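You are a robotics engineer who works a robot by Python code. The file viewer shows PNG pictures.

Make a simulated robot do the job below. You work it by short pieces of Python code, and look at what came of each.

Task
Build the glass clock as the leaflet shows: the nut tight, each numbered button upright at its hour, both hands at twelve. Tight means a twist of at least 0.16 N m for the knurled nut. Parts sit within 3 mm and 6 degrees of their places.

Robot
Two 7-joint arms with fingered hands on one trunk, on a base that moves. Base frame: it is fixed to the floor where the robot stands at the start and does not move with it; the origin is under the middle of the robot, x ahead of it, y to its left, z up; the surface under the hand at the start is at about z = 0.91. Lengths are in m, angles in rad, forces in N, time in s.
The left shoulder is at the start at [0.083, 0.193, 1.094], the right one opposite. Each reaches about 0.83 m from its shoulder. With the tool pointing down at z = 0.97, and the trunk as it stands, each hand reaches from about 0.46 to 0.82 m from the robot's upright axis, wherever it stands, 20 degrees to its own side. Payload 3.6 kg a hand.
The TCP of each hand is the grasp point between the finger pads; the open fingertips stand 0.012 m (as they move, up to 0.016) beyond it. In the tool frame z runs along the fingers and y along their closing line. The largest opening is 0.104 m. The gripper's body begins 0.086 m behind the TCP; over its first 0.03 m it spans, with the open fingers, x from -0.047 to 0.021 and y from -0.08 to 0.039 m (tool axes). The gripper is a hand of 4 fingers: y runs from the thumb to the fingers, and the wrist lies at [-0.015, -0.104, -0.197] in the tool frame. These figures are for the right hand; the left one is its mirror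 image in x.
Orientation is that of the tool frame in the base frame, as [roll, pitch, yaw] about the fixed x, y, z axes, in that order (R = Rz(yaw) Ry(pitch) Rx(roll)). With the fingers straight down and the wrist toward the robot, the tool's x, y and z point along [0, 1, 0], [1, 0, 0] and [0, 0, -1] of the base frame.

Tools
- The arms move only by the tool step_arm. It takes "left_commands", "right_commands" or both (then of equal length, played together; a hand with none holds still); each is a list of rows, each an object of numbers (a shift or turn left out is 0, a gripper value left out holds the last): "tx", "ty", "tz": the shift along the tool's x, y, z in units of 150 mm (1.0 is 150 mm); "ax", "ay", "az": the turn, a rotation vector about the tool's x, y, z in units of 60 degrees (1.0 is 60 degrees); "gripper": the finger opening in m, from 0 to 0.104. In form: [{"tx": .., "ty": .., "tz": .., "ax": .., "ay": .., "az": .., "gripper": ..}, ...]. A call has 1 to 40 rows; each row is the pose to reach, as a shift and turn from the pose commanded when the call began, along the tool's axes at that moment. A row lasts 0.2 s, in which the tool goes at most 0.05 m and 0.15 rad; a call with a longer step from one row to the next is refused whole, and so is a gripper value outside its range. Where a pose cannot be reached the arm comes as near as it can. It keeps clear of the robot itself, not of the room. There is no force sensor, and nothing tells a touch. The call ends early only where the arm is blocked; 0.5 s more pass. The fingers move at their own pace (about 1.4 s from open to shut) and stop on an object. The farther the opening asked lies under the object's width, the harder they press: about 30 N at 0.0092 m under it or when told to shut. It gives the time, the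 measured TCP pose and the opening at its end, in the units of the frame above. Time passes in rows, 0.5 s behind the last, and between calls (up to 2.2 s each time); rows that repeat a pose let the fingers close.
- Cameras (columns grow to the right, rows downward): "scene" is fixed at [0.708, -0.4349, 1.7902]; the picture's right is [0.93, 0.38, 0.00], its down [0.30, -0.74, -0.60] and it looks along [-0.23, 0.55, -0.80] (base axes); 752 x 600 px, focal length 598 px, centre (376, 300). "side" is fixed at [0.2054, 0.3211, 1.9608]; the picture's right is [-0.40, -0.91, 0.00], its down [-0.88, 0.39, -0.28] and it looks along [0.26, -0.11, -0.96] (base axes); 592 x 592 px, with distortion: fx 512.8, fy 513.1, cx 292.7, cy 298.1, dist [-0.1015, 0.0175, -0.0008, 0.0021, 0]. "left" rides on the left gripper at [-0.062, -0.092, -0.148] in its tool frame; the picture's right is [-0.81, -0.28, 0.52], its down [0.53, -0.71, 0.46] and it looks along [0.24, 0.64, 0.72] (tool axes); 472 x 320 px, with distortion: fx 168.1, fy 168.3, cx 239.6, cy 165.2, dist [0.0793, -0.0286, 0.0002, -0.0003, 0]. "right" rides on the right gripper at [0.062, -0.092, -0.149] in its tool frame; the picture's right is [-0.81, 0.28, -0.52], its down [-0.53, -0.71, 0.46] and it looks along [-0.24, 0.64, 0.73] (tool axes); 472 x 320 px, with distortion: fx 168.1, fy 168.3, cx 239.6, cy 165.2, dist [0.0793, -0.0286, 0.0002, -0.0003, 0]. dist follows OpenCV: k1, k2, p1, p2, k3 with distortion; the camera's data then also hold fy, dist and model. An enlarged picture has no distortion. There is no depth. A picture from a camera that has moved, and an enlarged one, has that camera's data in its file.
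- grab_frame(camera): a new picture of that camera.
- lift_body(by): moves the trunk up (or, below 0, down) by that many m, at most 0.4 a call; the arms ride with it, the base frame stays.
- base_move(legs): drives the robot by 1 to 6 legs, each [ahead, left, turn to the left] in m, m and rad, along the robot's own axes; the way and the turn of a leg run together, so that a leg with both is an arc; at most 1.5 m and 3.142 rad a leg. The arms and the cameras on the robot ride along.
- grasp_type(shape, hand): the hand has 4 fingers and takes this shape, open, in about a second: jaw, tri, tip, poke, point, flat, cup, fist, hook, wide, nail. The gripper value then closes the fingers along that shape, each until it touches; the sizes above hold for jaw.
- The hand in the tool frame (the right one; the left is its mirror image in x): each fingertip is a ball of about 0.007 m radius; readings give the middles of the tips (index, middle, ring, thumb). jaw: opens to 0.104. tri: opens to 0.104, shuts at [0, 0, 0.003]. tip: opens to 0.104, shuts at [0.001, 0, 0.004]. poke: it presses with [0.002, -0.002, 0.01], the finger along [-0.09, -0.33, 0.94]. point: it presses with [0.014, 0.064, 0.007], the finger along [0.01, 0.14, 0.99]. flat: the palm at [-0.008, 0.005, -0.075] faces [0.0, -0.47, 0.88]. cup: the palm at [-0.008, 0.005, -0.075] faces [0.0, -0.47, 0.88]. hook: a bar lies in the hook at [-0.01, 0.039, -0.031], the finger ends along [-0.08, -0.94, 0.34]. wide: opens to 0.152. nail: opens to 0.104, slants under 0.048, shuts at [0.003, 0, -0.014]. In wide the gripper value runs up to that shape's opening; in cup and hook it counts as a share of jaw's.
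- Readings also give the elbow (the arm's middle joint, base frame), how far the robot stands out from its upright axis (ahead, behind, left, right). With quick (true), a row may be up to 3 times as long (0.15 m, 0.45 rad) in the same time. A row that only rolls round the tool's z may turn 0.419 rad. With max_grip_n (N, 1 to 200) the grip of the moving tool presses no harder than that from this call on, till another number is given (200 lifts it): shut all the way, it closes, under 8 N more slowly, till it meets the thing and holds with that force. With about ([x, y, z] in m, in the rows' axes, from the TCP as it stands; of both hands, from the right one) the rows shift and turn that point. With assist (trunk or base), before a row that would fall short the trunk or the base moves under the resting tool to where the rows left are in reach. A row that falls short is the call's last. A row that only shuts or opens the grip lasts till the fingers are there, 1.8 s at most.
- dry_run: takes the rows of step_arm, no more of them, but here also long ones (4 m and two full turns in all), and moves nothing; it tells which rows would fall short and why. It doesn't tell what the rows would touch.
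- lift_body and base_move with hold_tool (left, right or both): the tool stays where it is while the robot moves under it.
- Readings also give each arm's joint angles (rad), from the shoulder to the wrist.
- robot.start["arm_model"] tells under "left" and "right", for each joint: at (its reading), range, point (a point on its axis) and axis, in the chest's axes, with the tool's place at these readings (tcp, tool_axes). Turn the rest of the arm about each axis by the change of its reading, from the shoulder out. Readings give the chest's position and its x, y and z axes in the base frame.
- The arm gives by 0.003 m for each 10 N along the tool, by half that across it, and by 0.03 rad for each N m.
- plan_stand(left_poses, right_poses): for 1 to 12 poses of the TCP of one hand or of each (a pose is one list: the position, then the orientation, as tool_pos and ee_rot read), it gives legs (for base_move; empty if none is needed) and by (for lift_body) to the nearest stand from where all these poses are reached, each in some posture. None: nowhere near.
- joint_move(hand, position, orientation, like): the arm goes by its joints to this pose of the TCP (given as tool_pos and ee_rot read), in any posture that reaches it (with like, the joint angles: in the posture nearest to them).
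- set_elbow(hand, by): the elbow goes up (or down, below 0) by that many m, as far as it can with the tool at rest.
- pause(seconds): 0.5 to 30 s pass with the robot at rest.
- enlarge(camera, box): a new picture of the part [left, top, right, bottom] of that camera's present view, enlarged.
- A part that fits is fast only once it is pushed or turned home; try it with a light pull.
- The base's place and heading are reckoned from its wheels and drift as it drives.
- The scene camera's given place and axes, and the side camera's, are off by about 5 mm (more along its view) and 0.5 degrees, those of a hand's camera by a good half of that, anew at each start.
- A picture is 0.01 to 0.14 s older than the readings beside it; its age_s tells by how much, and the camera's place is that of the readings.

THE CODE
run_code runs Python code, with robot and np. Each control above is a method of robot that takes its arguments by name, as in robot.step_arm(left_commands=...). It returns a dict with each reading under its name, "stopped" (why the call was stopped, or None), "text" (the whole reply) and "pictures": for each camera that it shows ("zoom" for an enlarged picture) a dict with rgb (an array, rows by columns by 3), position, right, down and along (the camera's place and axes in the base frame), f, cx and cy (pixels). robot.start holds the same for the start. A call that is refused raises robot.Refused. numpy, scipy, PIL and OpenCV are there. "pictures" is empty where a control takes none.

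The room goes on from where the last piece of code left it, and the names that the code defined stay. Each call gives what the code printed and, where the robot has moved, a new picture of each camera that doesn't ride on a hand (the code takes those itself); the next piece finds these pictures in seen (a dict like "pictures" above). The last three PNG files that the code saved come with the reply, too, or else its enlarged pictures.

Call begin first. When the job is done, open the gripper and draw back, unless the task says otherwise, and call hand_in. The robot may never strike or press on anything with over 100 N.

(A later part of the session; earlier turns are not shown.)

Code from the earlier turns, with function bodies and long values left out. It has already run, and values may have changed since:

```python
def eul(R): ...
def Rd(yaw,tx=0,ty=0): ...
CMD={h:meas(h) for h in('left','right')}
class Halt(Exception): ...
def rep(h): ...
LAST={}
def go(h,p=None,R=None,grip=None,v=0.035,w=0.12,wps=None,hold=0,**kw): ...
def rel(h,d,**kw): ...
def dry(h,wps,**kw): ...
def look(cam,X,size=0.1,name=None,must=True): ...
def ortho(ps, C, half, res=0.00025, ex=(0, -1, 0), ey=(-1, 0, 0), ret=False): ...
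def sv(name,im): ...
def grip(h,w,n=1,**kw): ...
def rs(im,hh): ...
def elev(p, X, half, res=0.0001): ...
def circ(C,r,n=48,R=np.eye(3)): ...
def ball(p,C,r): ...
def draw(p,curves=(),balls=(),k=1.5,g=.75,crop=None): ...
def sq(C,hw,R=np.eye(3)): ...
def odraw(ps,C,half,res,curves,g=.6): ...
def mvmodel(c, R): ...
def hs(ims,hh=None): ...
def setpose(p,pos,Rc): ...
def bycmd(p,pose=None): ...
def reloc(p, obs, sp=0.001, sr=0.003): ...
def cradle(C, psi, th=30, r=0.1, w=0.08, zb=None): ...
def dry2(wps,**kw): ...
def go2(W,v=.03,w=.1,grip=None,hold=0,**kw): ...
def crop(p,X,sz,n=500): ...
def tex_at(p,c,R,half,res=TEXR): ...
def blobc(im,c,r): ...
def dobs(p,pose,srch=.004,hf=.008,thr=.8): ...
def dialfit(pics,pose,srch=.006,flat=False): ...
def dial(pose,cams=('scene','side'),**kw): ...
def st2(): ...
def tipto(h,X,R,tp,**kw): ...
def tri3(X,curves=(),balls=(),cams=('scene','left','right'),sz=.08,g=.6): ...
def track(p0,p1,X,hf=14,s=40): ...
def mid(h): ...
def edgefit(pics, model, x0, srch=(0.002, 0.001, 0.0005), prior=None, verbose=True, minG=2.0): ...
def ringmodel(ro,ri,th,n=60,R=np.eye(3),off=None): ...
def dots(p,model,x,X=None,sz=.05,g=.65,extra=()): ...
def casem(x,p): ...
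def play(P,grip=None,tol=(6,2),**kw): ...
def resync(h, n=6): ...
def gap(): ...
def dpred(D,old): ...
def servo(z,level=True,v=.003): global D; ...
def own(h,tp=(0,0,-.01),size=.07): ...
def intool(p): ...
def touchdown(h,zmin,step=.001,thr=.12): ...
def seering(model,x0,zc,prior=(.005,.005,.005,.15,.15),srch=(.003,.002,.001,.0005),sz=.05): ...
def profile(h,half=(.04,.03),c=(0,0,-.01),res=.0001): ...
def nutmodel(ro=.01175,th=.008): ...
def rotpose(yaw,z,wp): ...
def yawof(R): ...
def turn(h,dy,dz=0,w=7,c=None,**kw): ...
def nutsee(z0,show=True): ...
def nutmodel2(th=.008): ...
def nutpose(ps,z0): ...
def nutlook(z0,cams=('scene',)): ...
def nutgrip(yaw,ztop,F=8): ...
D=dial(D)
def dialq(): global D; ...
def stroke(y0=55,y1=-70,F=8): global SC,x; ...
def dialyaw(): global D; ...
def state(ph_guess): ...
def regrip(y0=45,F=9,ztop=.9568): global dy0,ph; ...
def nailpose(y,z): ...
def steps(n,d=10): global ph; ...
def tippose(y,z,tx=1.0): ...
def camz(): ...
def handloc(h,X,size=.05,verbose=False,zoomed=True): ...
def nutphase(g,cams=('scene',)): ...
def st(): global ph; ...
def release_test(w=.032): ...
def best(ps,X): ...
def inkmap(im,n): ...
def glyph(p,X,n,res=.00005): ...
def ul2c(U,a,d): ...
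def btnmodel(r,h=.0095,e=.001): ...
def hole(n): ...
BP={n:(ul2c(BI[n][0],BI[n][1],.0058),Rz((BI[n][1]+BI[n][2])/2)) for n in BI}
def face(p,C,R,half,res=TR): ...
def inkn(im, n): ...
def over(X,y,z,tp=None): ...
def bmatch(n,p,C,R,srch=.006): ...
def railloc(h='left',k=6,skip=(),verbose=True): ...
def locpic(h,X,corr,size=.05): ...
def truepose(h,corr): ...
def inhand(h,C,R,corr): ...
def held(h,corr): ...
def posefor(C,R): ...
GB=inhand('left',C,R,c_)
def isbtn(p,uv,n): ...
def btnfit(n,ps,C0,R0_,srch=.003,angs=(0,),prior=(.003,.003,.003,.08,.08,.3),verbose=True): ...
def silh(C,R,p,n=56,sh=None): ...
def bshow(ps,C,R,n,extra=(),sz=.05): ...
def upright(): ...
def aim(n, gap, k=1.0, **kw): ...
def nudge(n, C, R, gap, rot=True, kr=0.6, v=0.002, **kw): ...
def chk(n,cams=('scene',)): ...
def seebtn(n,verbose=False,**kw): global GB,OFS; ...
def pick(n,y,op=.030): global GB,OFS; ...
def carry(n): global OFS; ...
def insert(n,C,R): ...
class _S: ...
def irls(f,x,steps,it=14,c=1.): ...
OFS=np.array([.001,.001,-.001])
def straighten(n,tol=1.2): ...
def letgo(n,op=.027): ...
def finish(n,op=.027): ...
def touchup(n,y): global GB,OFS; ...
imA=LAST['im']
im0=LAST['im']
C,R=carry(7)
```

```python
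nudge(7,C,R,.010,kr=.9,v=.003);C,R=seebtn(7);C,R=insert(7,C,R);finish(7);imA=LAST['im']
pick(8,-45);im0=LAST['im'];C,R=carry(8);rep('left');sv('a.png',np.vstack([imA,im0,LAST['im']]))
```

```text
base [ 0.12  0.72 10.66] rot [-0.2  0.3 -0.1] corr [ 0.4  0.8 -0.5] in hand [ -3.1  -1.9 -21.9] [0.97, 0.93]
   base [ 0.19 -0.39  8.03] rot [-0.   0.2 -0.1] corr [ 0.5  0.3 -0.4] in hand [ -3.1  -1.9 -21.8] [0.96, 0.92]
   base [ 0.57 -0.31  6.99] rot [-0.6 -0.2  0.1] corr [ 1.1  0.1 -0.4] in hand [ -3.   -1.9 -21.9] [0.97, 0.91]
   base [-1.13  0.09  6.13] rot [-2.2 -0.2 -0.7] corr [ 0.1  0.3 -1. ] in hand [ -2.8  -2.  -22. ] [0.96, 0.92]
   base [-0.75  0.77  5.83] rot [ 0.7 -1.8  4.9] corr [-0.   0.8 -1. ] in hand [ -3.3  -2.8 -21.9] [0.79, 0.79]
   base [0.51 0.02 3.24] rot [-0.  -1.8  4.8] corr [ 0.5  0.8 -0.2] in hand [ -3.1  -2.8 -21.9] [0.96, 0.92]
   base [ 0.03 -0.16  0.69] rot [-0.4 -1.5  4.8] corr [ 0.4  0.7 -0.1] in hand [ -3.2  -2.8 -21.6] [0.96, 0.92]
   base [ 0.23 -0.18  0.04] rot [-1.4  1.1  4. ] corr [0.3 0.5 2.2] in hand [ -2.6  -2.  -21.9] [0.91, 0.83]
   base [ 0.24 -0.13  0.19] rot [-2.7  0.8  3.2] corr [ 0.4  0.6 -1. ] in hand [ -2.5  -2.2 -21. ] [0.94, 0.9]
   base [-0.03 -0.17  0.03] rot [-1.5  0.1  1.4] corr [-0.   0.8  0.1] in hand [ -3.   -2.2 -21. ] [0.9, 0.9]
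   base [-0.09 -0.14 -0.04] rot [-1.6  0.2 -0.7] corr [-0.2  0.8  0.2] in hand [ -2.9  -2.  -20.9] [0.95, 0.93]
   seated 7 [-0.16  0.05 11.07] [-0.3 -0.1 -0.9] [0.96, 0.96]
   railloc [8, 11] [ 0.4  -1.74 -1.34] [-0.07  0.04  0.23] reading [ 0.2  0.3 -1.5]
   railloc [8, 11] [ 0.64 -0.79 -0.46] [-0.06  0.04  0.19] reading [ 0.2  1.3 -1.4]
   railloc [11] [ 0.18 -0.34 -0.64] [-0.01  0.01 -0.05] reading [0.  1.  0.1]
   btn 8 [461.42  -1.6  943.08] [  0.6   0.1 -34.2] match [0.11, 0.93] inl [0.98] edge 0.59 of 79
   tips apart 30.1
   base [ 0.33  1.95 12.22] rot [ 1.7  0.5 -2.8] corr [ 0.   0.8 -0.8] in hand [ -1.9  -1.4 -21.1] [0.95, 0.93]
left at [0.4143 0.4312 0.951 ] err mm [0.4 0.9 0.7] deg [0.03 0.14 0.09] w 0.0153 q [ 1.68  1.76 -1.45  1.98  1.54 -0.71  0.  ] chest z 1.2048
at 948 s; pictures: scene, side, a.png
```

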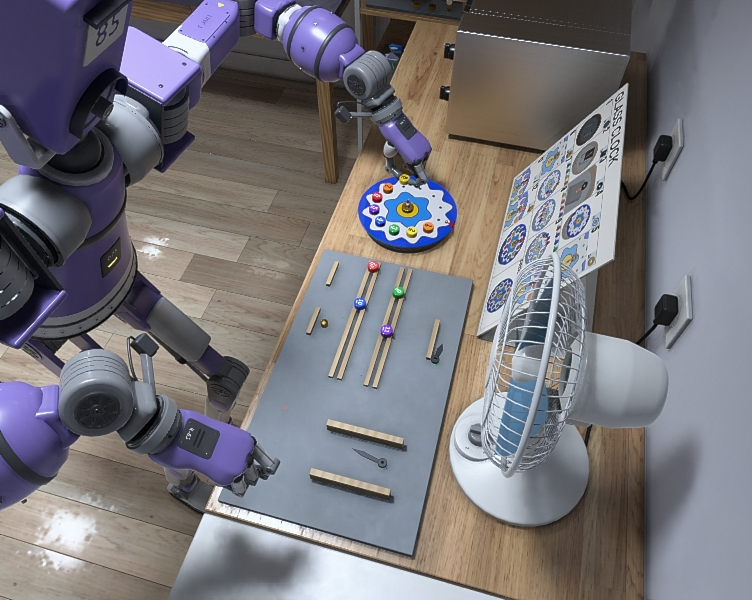

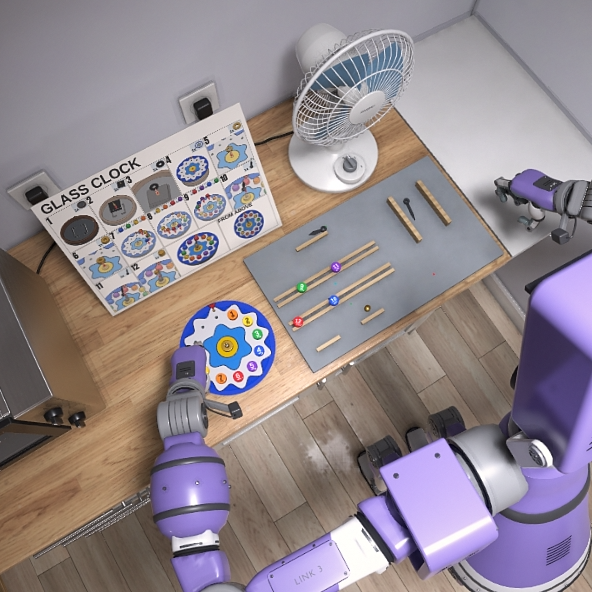

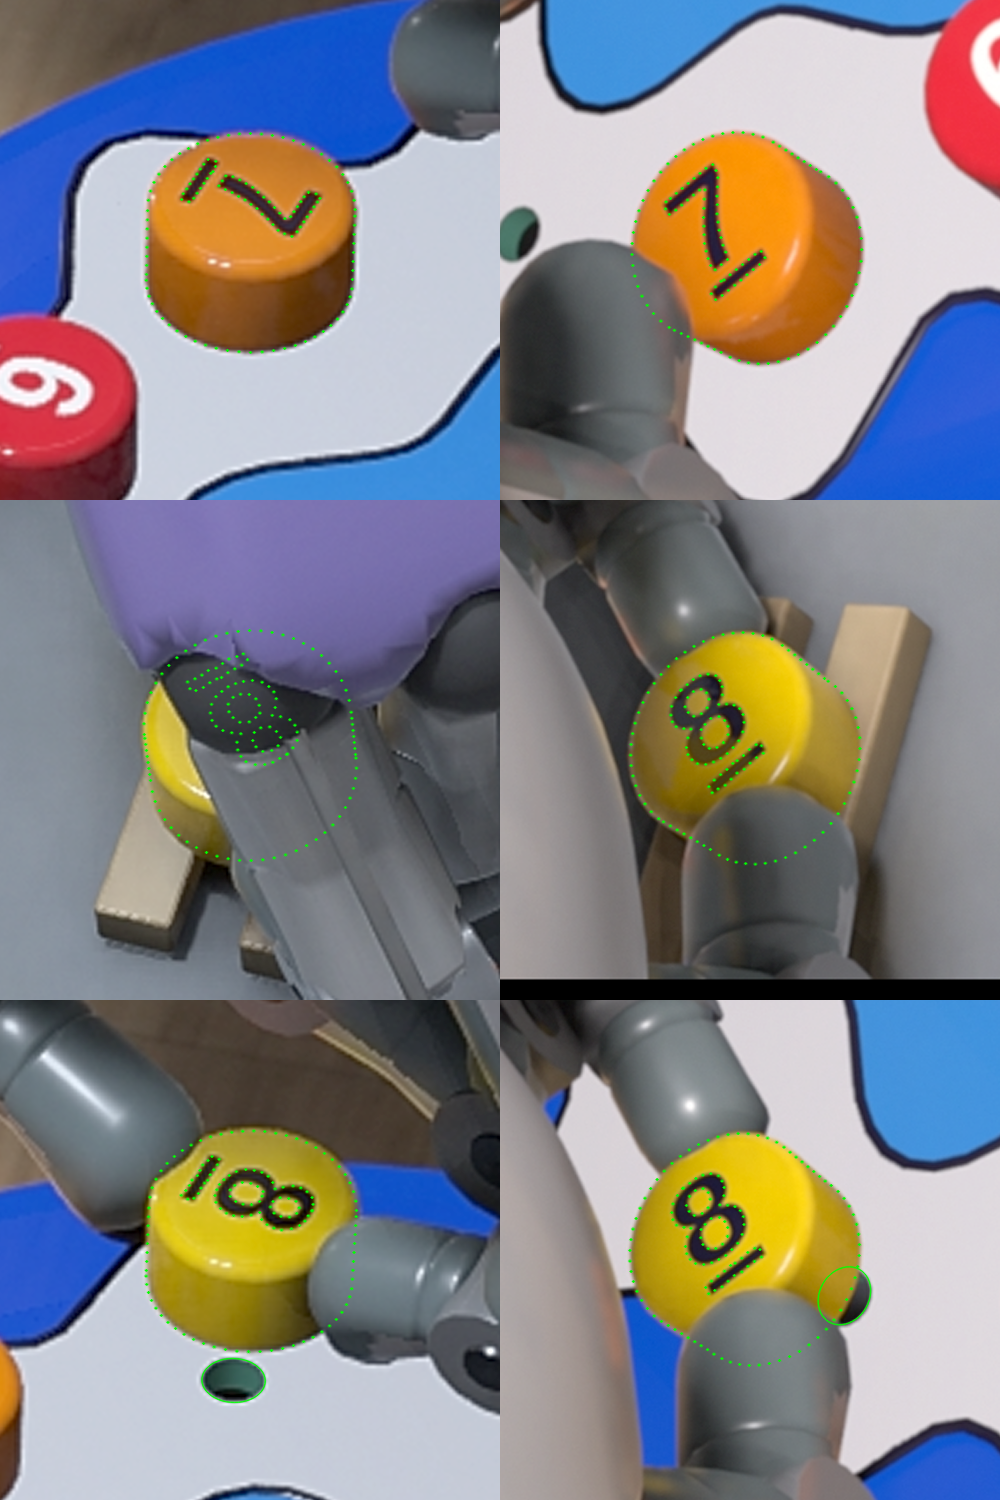

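```python
def insert(n,C,R):
    nudge(n,C,R,.010,kr=.8,v=.003);C,R=seebtn(n)
    for i in range(4):
        nudge(n,C,R,.009-.0004*i,rot=(i==0),kr=.5);C,R=seebtn(n)
        if np.linalg.norm(LAST['d'][:2])<.0005: break
    im0=LAST['im'];d=D[1]@np.r_[LAST['d'][:2],0]
    rel('left',-.5*d+[0,0,.0028-LAST['d'][2]],v=.001);C,R=seebtn(n,angs=(-4,0,4))
    if LAST['d'][2]>.004 or np.abs(LAST['e'][:2]).max()>5 or np.linalg.norm(LAST['d'][:2])>.001: raise Halt('peg caught')
    d=D[1]@np.r_[LAST['d'][:2],0];rel('left',-.5*d+[0,0,-LAST['d'][2]+.0008],v=.001);C,R=seebtn(n)
    rel('left',[0,0,-LAST['d'][2]-.0025],v=.001);C,R=seebtn(n)
    if abs(LAST['d'][2])>.0004: raise Halt('not home')
    LAST['im']=np.vstack([im0,LAST['im']]);return C,R
C,R=insert(8,C,R);finish(8);imA=LAST['im']
print(dry('left',[over(BP[9][0],25,.99),over(BP[9][0],25,.92),over(hole(9),55,.99),over(hole(9),55,.933)])[:200])
pick(9,25);im0=LAST['im'];C,R=carry(9);rep('left');sv('a.png',np.vstack([imA,im0,LAST['im']]))
```

```text
base [ 0.63 -0.97 10.18] rot [ 0.7 -0.  -0.1] corr [ 0.6 -0.2 -0.5] in hand [ -2.   -1.4 -21. ] [0.96, 0.96]
   base [0.12 0.38 8.26] rot [ 0.2 -0.2  0. ] corr [ 0.7  0.2 -1.2] in hand [ -2.   -1.4 -20.9] [0.96, 0.96]
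   base [-0.15  0.89  3.36] rot [ 0.5 -0.1  0.1] corr [ 0.6  0.8 -0.6] in hand [ -2.   -1.4 -21. ] [0.96, 0.96]
   base [-0.51 -0.04  0.72] rot [-0.1  0.1  1.5] corr [ 0.1  0.6 -0.7] in hand [ -2.2  -1.3 -20.9] [0.95, 0.95]
   base [-0.31 -0.07  0.2 ] rot [-0.1  0.2  1.8] corr [0.6 0.6 1.6] in hand [ -2.3  -1.5 -21.3] [0.96, 0.96]
   base [-0.42 -0.14  0.11] rot [0.3 0.5 1.9] corr [ 0.5  0.6 -2.1] in hand [ -2.4  -1.5 -20.8] [0.96, 0.96]
   base [-0.46 -0.04  0.1 ] rot [0.6 0.7 1.5] corr [ 0.6  0.9 -0.7] in hand [ -2.7  -1.6 -20.7] [0.93, 0.94]
   base [-0.47 -0.01  0.09] rot [0.8 0.7 0. ] corr [ 0.6  1.  -0.8] in hand [ -2.8  -1.6 -20.7] [0.95, 0.96]
   seated 8 [-0.13  0.05 11.04] [-0.6  0.  -0.5] [0.97, 0.91]
every row is in reach
left fingertips at the last pose, as now bent (base frame): [[0.457, 0.454, 0.947], [0.434, 0.439, 0.981], [0.418, 0.446, 0.989], [0.432, 0.419, 0.949]]
   railloc [9, 10, 12, 11] [ 1.    0.15 -0.71] [ 0.08  0.13 -0.09] reading [1.2 0.4 0. ]
   railloc [9, 12, 10, 11] [ 0.15  0.78 -0.48] [ 0.09  0.15 -0.1 ] reading [-1.   1.  -0.2]
   railloc [12, 10, 11] [ 0.19  1.22 -0.1 ] [ 0.13  0.07 -0.1 ] reading [-0.2  2.2  0.5]
   btn 9 [498.65 177.28 942.92] [ -1.8  -2.5 -31.7] match [0.91, 0.93] inl [0.87 0.83] edge 0.59 of 68
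   tips apart 31.5
   base [-0.15 -0.78 12.93] rot [-4.6  0.5  0.7] corr [-0.   1.6 -1. ] in hand [ -3.9  -1.8 -21.8] [0.82, 0.94]
left at [0.4405 0.439  0.9497] err mm [-1.7  1.8 -0.7] deg [-0.03  0.02  0.02] w 0.0146 q [ 1.61  1.48 -1.32  2.09  0.82 -1.48  1.63] chest z 1.2062
at 973 s; pictures: scene, side, a.png
```

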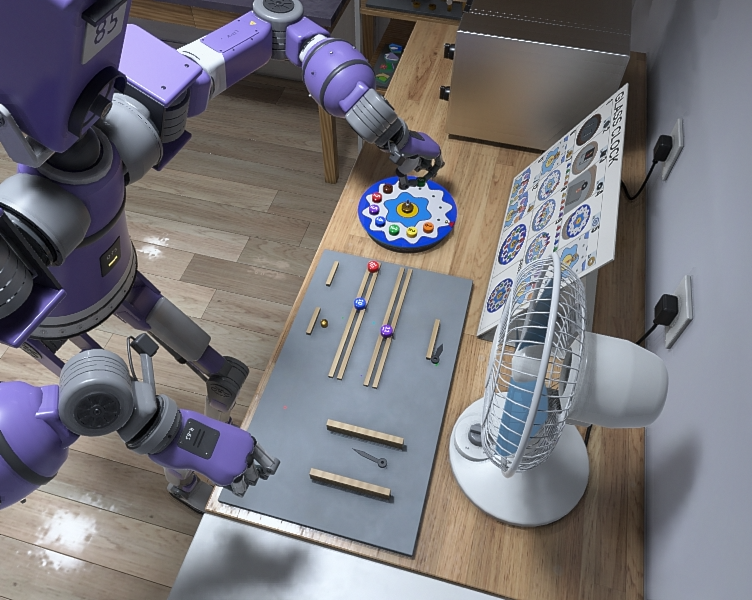

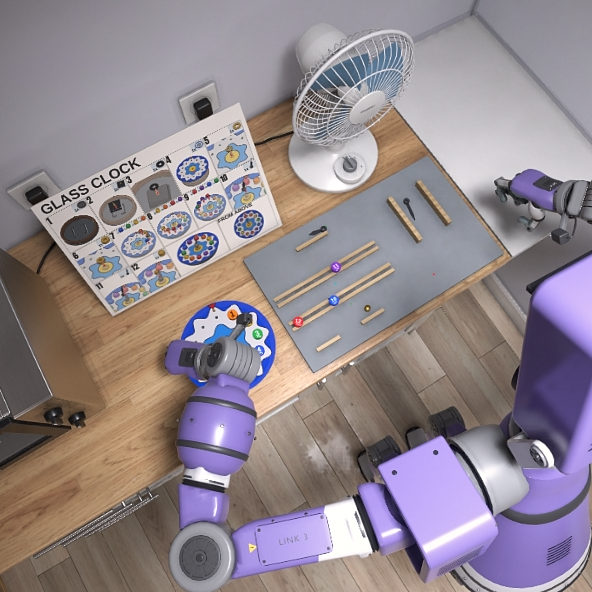

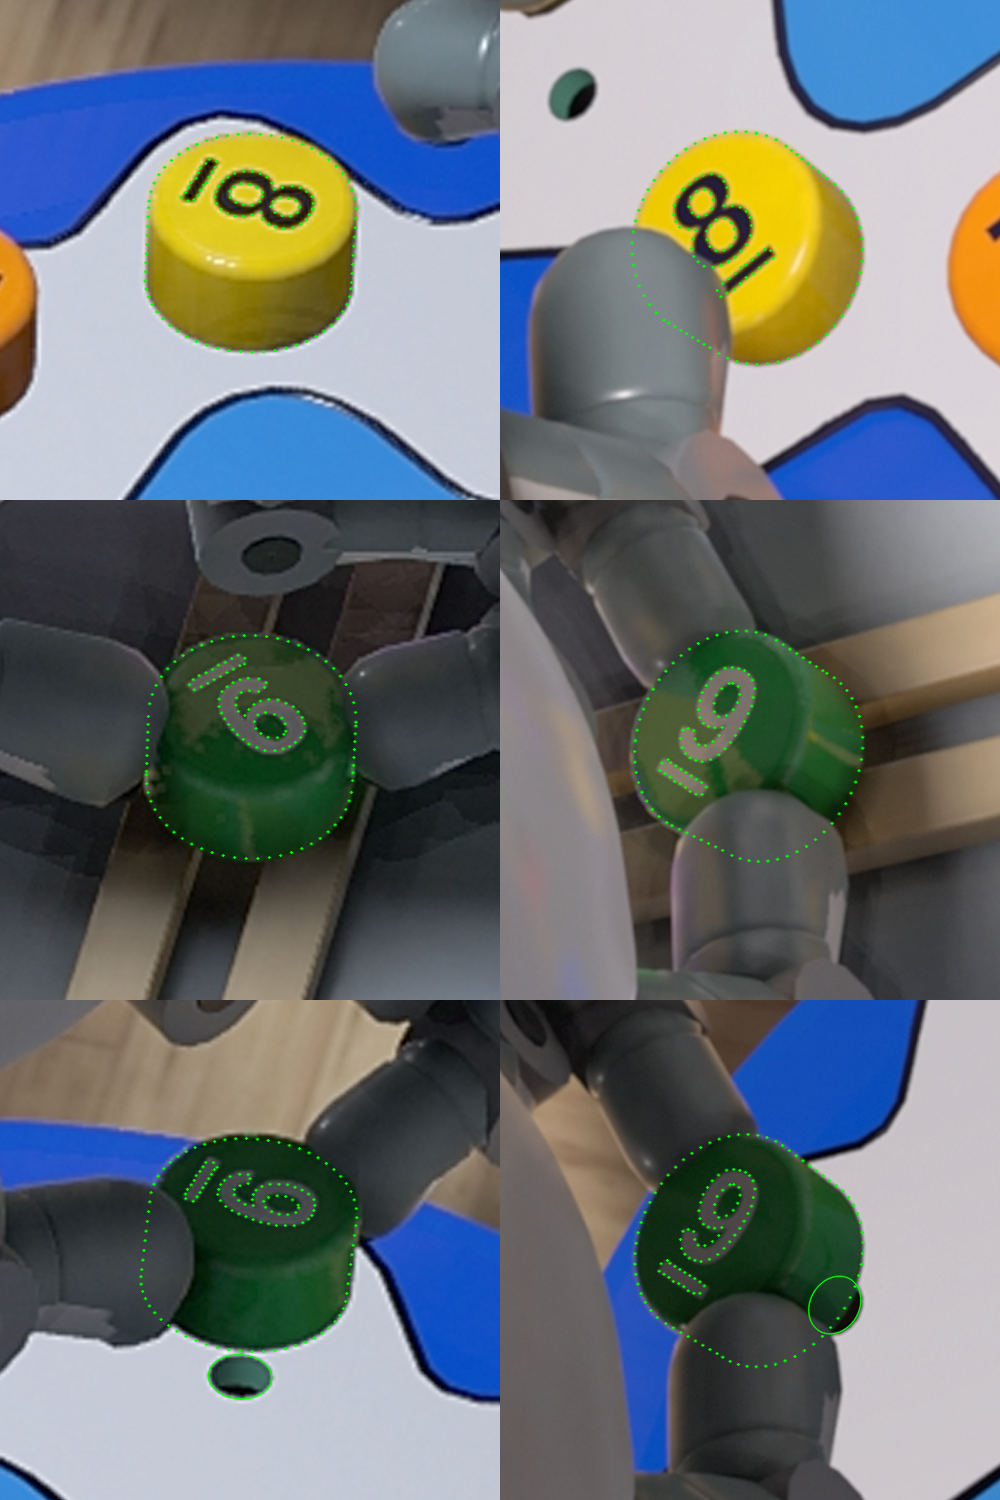

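```python
nudge(9,C,R,.012,kr=.5,v=.003);C,R=seebtn(9);C,R=insert(9,C,R);finish(9);imA=LAST['im']
pick(10,45);im0=LAST['im'];C,R=carry(10);rep('left');sv('a.png',np.vstack([imA,im0,LAST['im']]))
```

```text
base [ 0.04 -0.45 12.14] rot [-1.9 -0.1 -0.2] corr [-0.1  0.7 -0.3] in hand [ -3.8  -1.5 -21.4] [0.83, 0.93]
   base [0.66 0.6  9.03] rot [-0.1  0.3 -0.1] corr [ 0.6  1.2 -1.1] in hand [ -3.7  -1.5 -21.3] [0.94, 0.94]
   base [-0.36  1.11  8.3 ] rot [ 0.7 -0.3 -0.2] corr [ 0.3  1.6 -1.2] in hand [ -3.4  -1.  -20.6] [0.93, 0.94]
   base [-0.1  -0.16  9.75] rot [ 1.4 -0.1 -0.1] corr [ 0.3  1.9 -0.5] in hand [ -3.7  -1.5 -21.1] [0.94, 0.94]
   base [ 0.17 -0.61  2.78] rot [ 2.1 -1.7 -1.2] corr [ 0.3  1.8 -0.6] in hand [ -3.9  -2.  -21.2] [0.94, 0.95]
   base [ 0.23 -0.83  0.86] rot [ 1.4 -1.9 -1.7] corr [ 0.3  1.5 -0.8] in hand [ -4.   -2.  -21.4] [0.94, 0.75]
   base [ 0.07 -0.41  0.27] rot [-1.3 -0.1 -1.4] corr [0.  1.9 1.6] in hand [ -4.1  -1.3 -21.8] [0.93, 0.74]
   base [ 0.12  0.08 -0.19] rot [-1.6 -0.5 -1.8] corr [-0.7  2.  -2. ] in hand [ -4.4  -0.6 -20.6] [0.94, 0.76]
   base [ 0.18  1.1  -1.2 ] rot [-1.4 -0.8 -1.2] corr [-0.6  1.9 -0.6] in hand [ -3.9   0.3 -19.5] [0.94, 0.78]
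   base [ 0.17  1.38 -1.44] rot [-1.3 -0.9  0.8] corr [-0.7  1.9 -0.6] in hand [ -3.8   0.5 -19.3] [0.95, 0.8]
   seated 9 [ 0.13 -0.37 11.56] [-1.3 -0.1  2.2] [0.79, 0.78]
   railloc [10, 11] [ 1.29  1.37 -0.16] [ 0.01  0.02 -0.05] reading [0.4 1.7 0.3]
   railloc [10, 11] [ 0.86  1.42 -1.29] [ 0.01  0.   -0.08] reading [ 1.2  1.4 -1.9]
   railloc [11] [ 0.47  0.99 -0.16] [-0.03 -0.03  0.04] reading [-1.   0.3 -0.6]
   btn 10 [444.91 127.62 942.88] [-2.5 -2.   6.4] match [0.91, 0.95] inl [0.86 0.97] edge 0.66 of 90
   tips apart 32.1
   base [ 0.43 -0.64 12.23] rot [-1.8 -0.8 -1.1] corr [ 0.7  0.7 -1.2] in hand [ -3.1  -1.2 -20.5] [0.93, 0.93]
left at [0.4765 0.4272 0.9511] err mm [ 0.1 -0.1 -0.1] deg [-0.33  0.15  0.03] w 0.0148 q [ 2.2   1.45 -1.97  1.99  0.87 -1.18  1.38] chest z 1.214
at 999 s; pictures: scene, side, a.png
```

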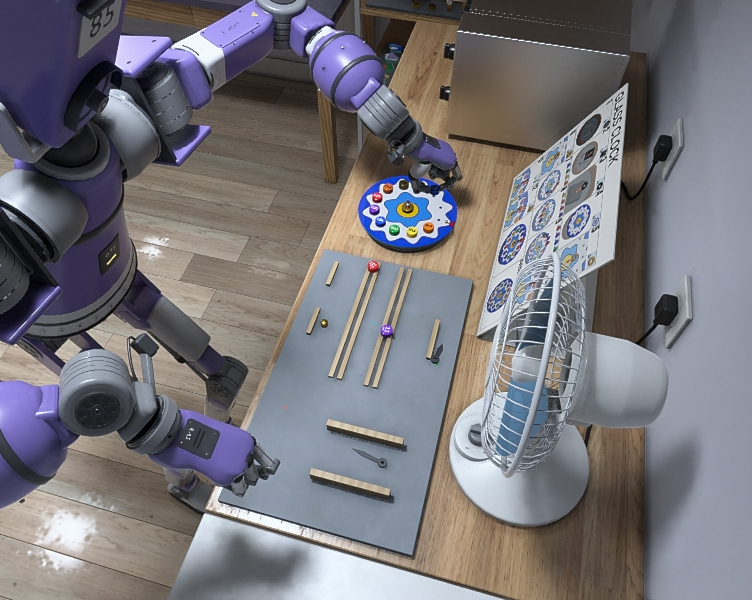

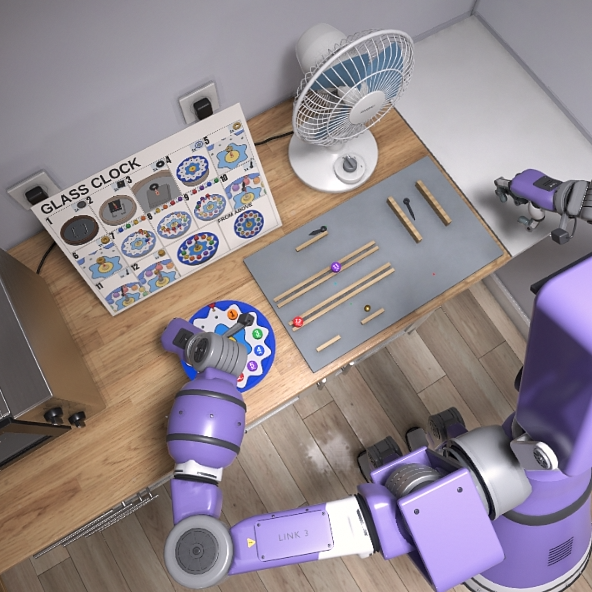

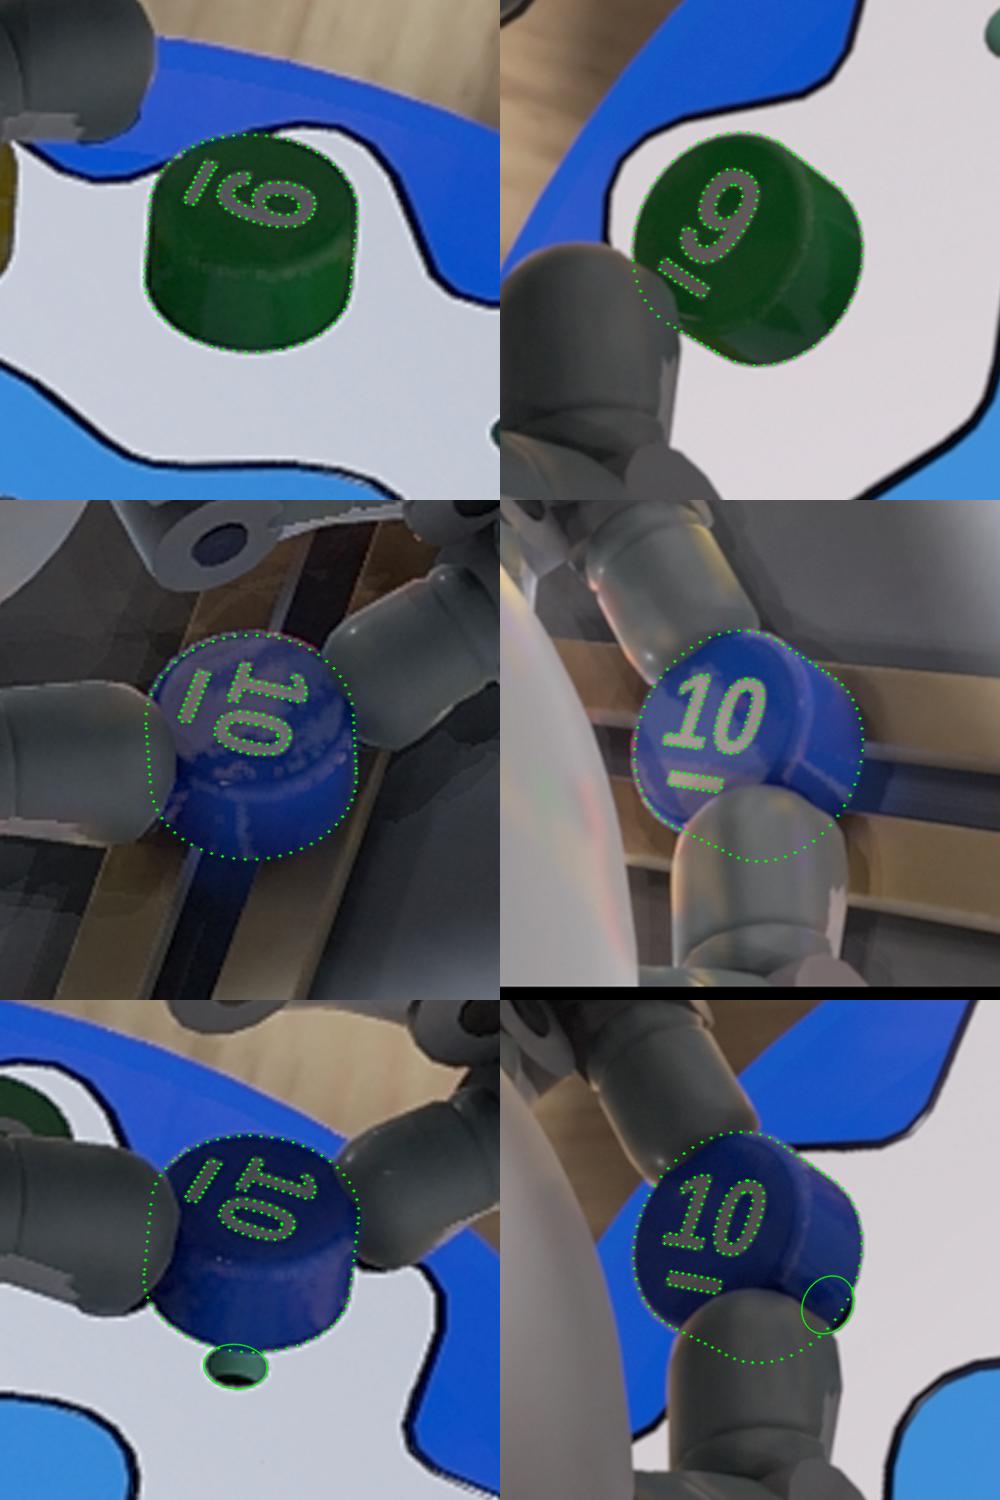

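```python
nudge(10,C,R,.012,kr=.5,v=.003);C,R=seebtn(10);C,R=insert(10,C,R);finish(10);imA=LAST['im']
go('left',wps=[(CMD['left'][0]+[0,0,.03],CMD['left'][1]),(np.array([.38,.47,1.06]),Rd(-15))]);dialq();print(D[0],np.degrees(eul(D[1])))
for n in range(1,11): chk(n,('scene','side'))
sv('a.png',hs([ortho([look('side',D[0],.2)],D[0]+[0,0,.011],.1,.00025),imA],800))
```

```text
base [ 0.19 -0.02 12.88] rot [-1.1 -0.9  0.4] corr [ 0.9  1.  -1.1] in hand [ -3.2  -1.5 -21.3] [0.95, 0.95]
   base [-1.21 -0.38  9.21] rot [-0.  0.  0.] corr [-0.2  0.7 -1.7] in hand [ -3.3  -1.5 -21.1] [0.95, 0.92]
   base [0.43 0.24 9.48] rot [-0.3  0.6  0. ] corr [ 0.5  1.4 -1.5] in hand [ -3.5  -1.9 -21.4] [0.96, 0.94]
   base [0.38 0.45 3.2 ] rot [-1.7 -0.8  0.3] corr [ 0.2  1.4 -0.7] in hand [ -3.2  -1.4 -21.1] [0.95, 0.93]
   base [0.38 0.17 0.13] rot [-1.4 -0.7  0.3] corr [ 0.4  1.2 -1.3] in hand [ -3.2  -1.3 -20.9] [0.96, 0.9]
   base [ 0.14 -0.13  0.16] rot [-0.1 -0.9  0.4] corr [0.2 0.9 1. ] in hand [ -3.3  -1.5 -21.3] [0.95, 0.87]
   base [ 0.12 -0.1   0.12] rot [-0.3 -0.8  0.2] corr [ 0.1  0.9 -2.6] in hand [ -3.3  -1.4 -20.7] [0.96, 0.86]
   seated 10 [-0.05 -0.07 11.18] [-0.4 -0.5  0.3] [0.89, 0.86]
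dial [443.  369.2 947.5] rpy [-0.1   0.09 -1.95] n [('scene', 21), ('side', 39)] res 0.044000000000000004
[0.443  0.3692 0.9475] [-0.0962  0.0925 -1.9452]
   seated 1 [ 0.07 -0.04 11.07] [-0.1  0.1  2. ] [0.95, 0.96]
   seated 2 [ 0.02 -0.04 11.12] [-0.2  0.1 -1.2] [0.96, 0.98]
   seated 3 [ 0.03 -0.12 11.16] [0.1 0.1 2.8] [0.96, 0.97]
   seated 4 [-0.08 -0.09 11.08] [-0.   0.2  0.5] [0.95, 0.97]
   seated 5 [-0.12 -0.06 11.12] [-0.3  0.4 -0.6] [0.96, 0.96]
   seated 6 [-0.09 -0.09 11.16] [0.4 0.5 0.6] [0.97, 0.96]
   seated 7 [-0.2  -0.01 11.07] [ 0.1 -0.  -0.8] [0.96, 0.98]
   seated 8 [-0.14  0.02 11.08] [ 0.  -0.2 -0.2] [0.97, 0.98]
   seated 9 [-0.05  0.15 11.12] [-0.3  0.4  2.5] [0.96, 0.97]
   seated 10 [-0.02  0.11 11.1 ] [0.1 0.  0.4] [0.97, 0.98]
at 1011 s; pictures: scene, side
```

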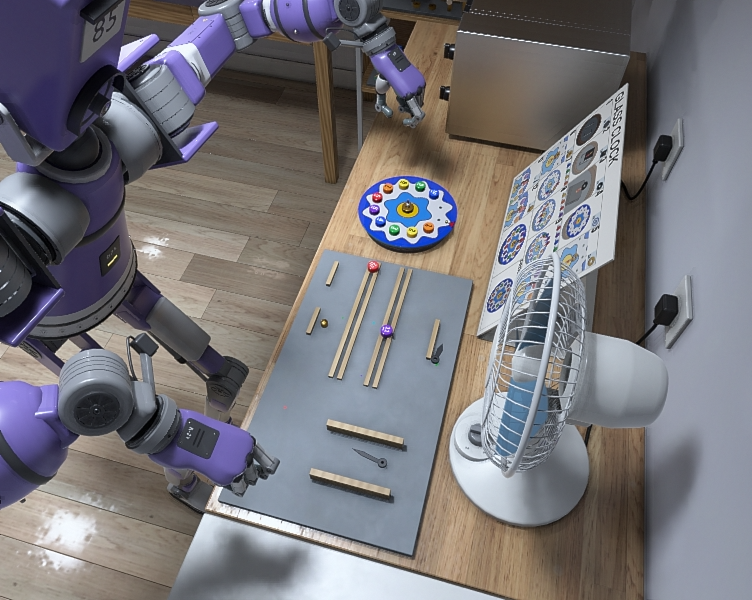

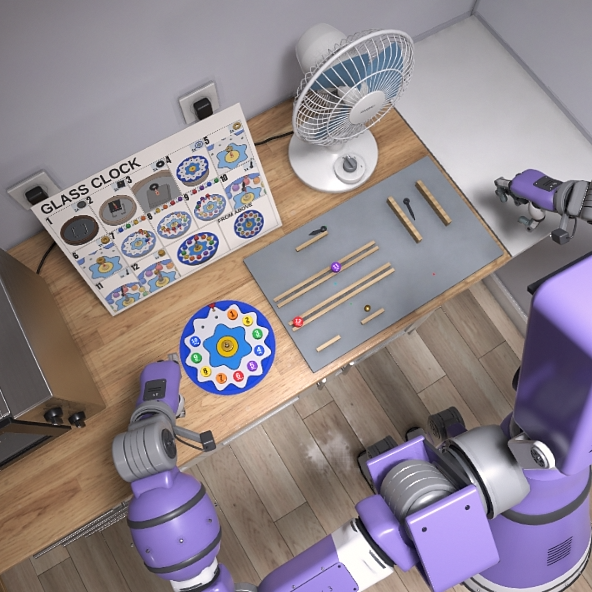

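```python
go('left',np.array([.45,.30,1.04]),Rd(15))
pick(11,28);C,R=carry(11);nudge(11,C,R,.012,kr=.5,v=.003);C,R=seebtn(11);C,R=insert(11,C,R);finish(11);imA=LAST['im']
pick(12,3);im0=LAST['im'];C,R=carry(12);rep('left');sv('a.png',np.vstack([imA,im0,LAST['im']]))
```

```text
railloc [11, 12] [-0.31  0.86 -0.1 ] [0.08 0.05 0.06] reading [-1.1  1.2 -0.3]
   railloc [11, 12] [0.31 1.12 0.23] [0.16 0.08 0.16] reading [ 0.5  1.5 -0.5]
   railloc [12] [-0.16  1.92 -0.03] [ 0.05  0.04 -0.06] reading [-0.5  1.1 -0.1]
   btn 11 [509.76  93.03 942.08] [-2.1 -0.6  5.8] match [0.91, 0.91] inl [0.63 0.89] edge 0.47 of 72
   tips apart 30.2
   base [ 0.56 -0.68 12.22] rot [-0.7  0.6  0.3] corr [ 0.1  1.5 -0.9] in hand [ -3.1  -1.3 -20.9] [0.79, 0.9]
   base [ 0.22 -0.53 12.05] rot [-0.  -0.1  0.3] corr [ 0.4  1.1 -1.2] in hand [ -3.3  -1.5 -21.3] [0.78, 0.9]
   base [-0.16  0.59  9.59] rot [-0.2  0.  -0.2] corr [ 0.1  1.5 -1.4] in hand [ -3.1  -1.3 -21. ] [0.79, 0.88]
   base [ 0.04 -0.44  9.79] rot [-0.2  0.2 -0. ] corr [ 0.3  1.3 -0.8] in hand [ -3.3  -1.5 -21.3] [0.79, 0.88]
   base [ 0.34 -0.45  2.71] rot [-0.2  0.5 -0.1] corr [ 0.6  0.9 -0.7] in hand [ -3.2  -1.4 -21.1] [0.78, 0.83]
   base [0.01 0.39 0.87] rot [ 0.1 -0.4 -0.2] corr [ 0.3  1.4 -0.7] in hand [ -3.2  -1.4 -21.2] [0.78, 0.82]
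   base [-0.09 -0.05 -0.2 ] rot [-0.1 -0.9  0.2] corr [0.  1.3 1.1] in hand [ -3.4  -1.4 -21.6] [0.78, 0.82]
   base [ 0.   -0.43  1.5 ] rot [0.1 1.8 3. ] corr [-0.1  2.1 -0.8] in hand [ -4.8  -1.1 -21.1] [0.77, 0.77]
Traceback (most recent call last):
  File "code148", line 2, in <module>
    pick(11,28);C,R=carry(11);nudge(11,C,R,.012,kr=.5,v=.003);C,R=seebtn(11);C,R=insert(11,C,R);finish(11);imA=LAST['im']
                                                                                                ~~~~~~^^^^
  File "code141", line 12, in finish
    if LAST['d'][2]>.0005: raise Halt('came up with the pull')
                           ^^^^^^^^^^^^^^^^^^^^^^^^^^^^^^^^^^^
Halt: came up with the pull
at 1034 s; pictures: scene, side, 2887_zoom.png, 2888_zoom.png, 2889_zoom.png
```

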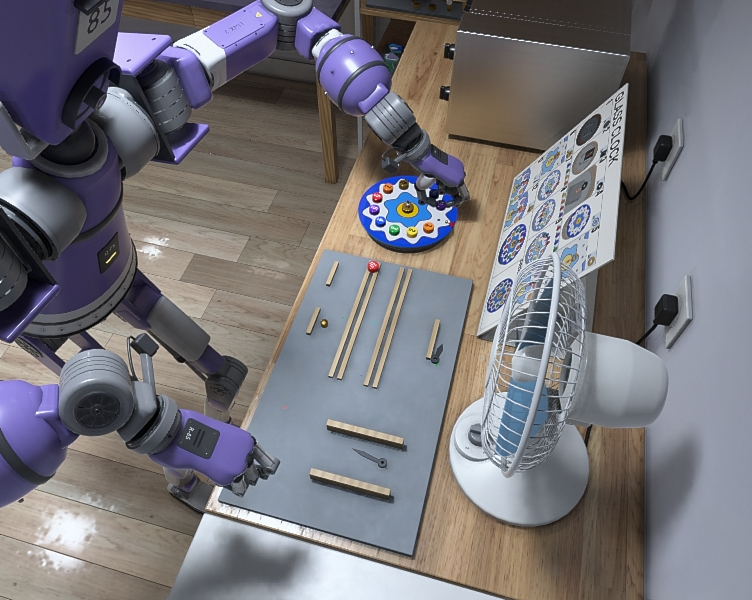

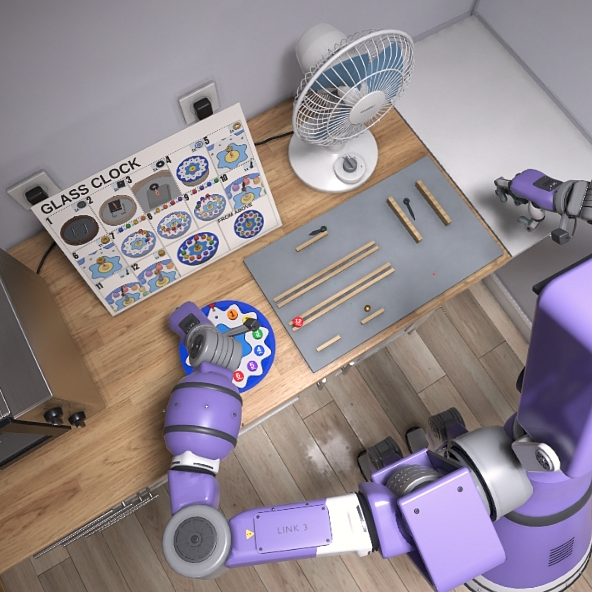

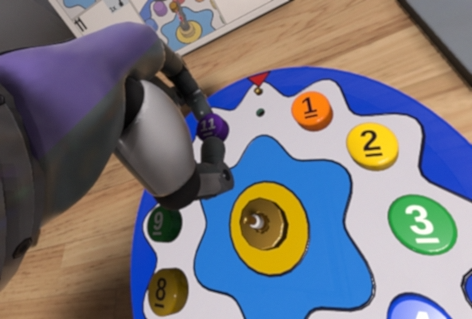

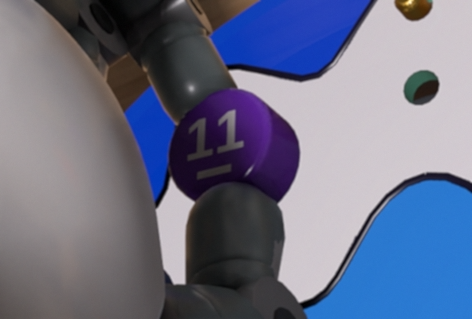

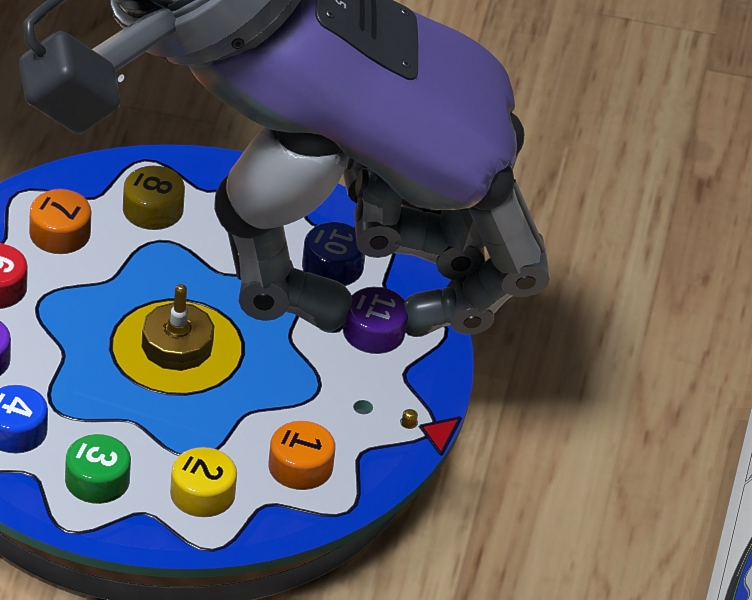

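```python
C,R=seebtn(11,angs=(-4,0,4))
turn('left',-LAST['e'][2],w=1.5,c=hole(11)-LAST['corr'][:3]);C,R=seebtn(11)
rel('left',[0,0,-LAST['d'][2]-.003],v=.001);C,R=seebtn(11)
rel('left',[0,0,.003],v=.001);C,R=seebtn(11)
rel('left',[0,0,.0008],v=.001);C,R=seebtn(11);sv('a.png',LAST['im'])
```

```text
base [ 0.01 -0.44  1.5 ] rot [0.2 1.8 3. ] corr [-0.1  2.1 -0.8] in hand [ -4.8  -1.1 -21.1] [0.8, 0.81]
   base [-0.06 -0.55  1.65] rot [ 6.8  3.3 -0.3] corr [-0.   1.2 -0.5] in hand [ -5.4  -1.2 -20.9] [0.75, 0.73]
   base [ 0.11 -0.03 -0.02] rot [-0.  -0.7 -2.3] corr [0.2 1.8 1.6] in hand [ -4.   -1.5 -21.8] [0.65, 0.7]
   base [-0.24 -0.31  0.37] rot [ 0.3 -0.1 -2.2] corr [ 0.4  2.1 -0.5] in hand [ -4.4  -2.2 -21.3] [0.8, 0.78]
   base [-0.22 -0.37  0.39] rot [ 0.3 -0.2 -2.2] corr [ 0.5  1.7 -1.2] in hand [ -4.   -2.2 -21.2] [0.79, 0.77]
at 1037 s; pictures: scene, side, a.png
```

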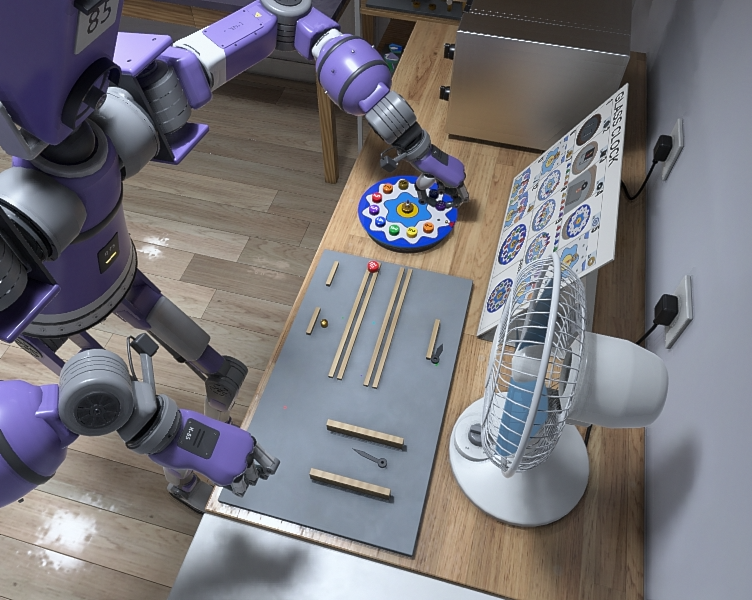

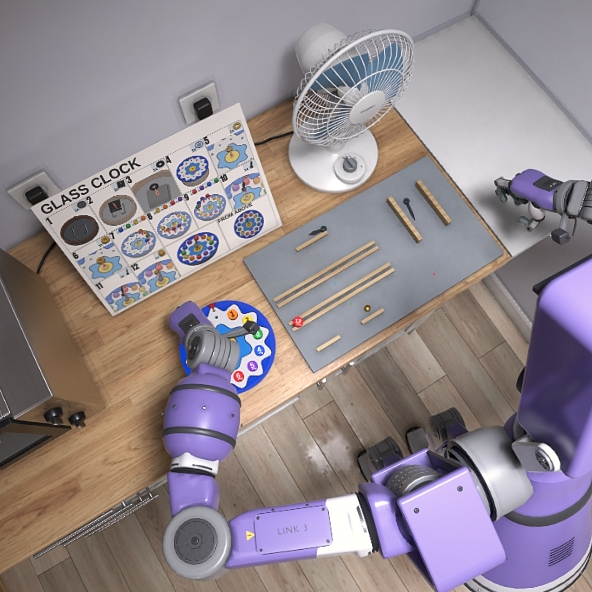

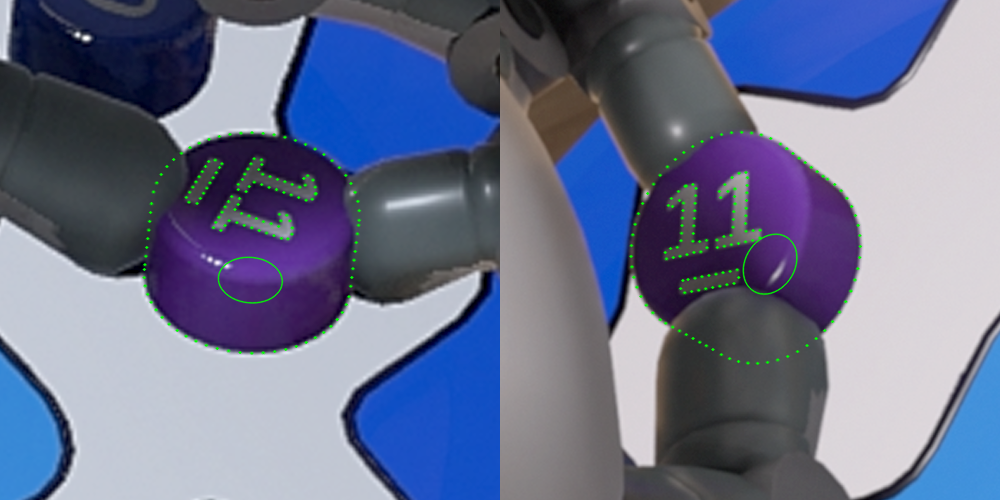

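```python
rel('left',[0,0,-.001],v=.001);letgo(11)
n=11;X=hole(n);OFS=camz()[:3];go('left',*over(X,18,.948),v=.006);OFS=camz()[:3];go('left',*over(X,18,X[2]-.009),v=.004)
grip('left',0,n=3,max_grip_n=8);c=camz();GB=inhand('left',X+[0,0,.011],D[1],c);OFS=c[:3];seebtn(n,angs=(-4,0,4))
rel('left',[0,0,-.002],v=.001);seebtn(n);rel('left',[0,0,.003],v=.001);seebtn(n);rel('left',[0,0,-.001],v=.001);straighten(n);letgo(n);sv('a.png',LAST['im'])
```

```text
seated 11 [ 0.01  0.01 11.01] [ 0.  -0.5 -2.1] [0.87, 0.82]
   base [ 0.12  0.01 -0.07] rot [-0.4 -0.9 -2.2] corr [0.  1.1 0.3] in hand [ -2.3  -1.5 -19.4] [0.75, 0.77]
   base [-0.18 -0.22  0.27] rot [-0.2 -0.2 -2.6] corr [0.6 1.3 0.8] in hand [ -2.5  -2.4 -21.2] [0.79, 0.8]
   base [-0.18 -0.36  0.31] rot [-0.5 -0.1 -2.5] corr [ 0.5  1.1 -1.9] in hand [ -2.5  -2.3 -21. ] [0.77, 0.78]
   base [-0.15 -0.27  0.3 ] rot [-0.3 -0.3 -0.6] corr [ 0.6  1.  -0.6] in hand [ -2.3  -2.3 -20.6] [0.75, 0.73]
   seated 11 [ 0.01 -0.03 11.05] [ 0.1 -0.6 -0.5] [0.85, 0.79]
at 1050 s; pictures: scene, side, a.png
```

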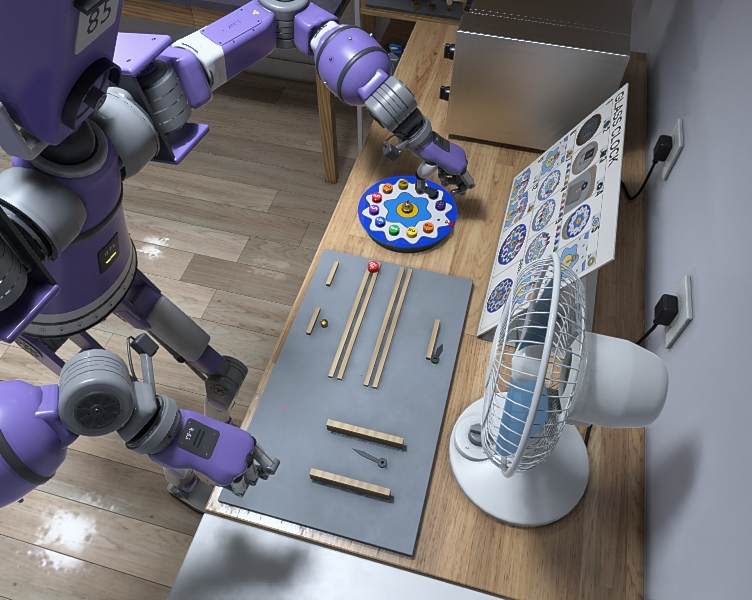

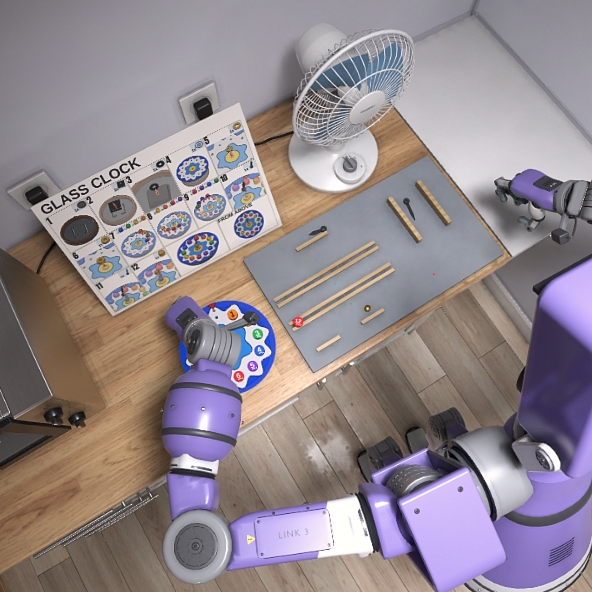

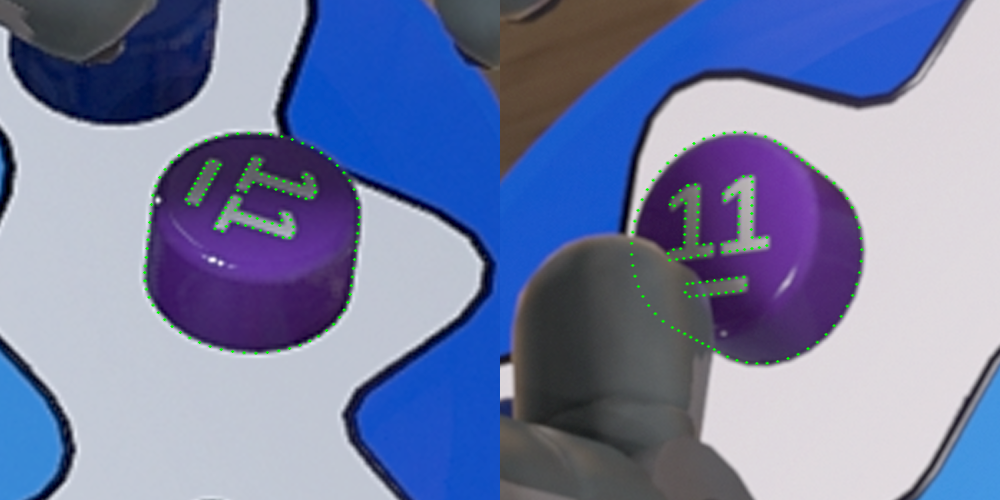

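```python
pick(12,4);im0=LAST['im'];C,R=carry(12);rep('left');sv('a.png',np.vstack([im0,LAST['im']]))
```

```text
railloc [12] [0.71 0.83 0.1 ] [-0.  0.  0.] reading [0.  0.1 0.1]
   railloc [12] [0.01 0.99 0.04] [0.01 0.01 0.  ] reading [-0.9  1.3  0.4]
no landmarks
   btn 12 [434.43 215.84 942.97] [ -1.9   1.4 -32. ] match [0.81, 0.86] inl [0.66 0.73] edge 0.37 of 94
   tips apart 30.8
   base [-1.59 -0.48 12.62] rot [-2.2  1.4 -1.7] corr [ 0.   1.6 -1. ] in hand [ -2.6  -1.4 -22.1] [0.95, 0.93]
left at [0.5062 0.3697 0.9494] err mm [-0.3  1.4 -0.4] deg [ 0.19  0.02 -0.21] w 0.017 q [ 2.05  1.27 -1.87  1.97  0.83 -1.23  1.49] chest z 1.2222
at 1063 s; pictures: scene, side, a.png
```

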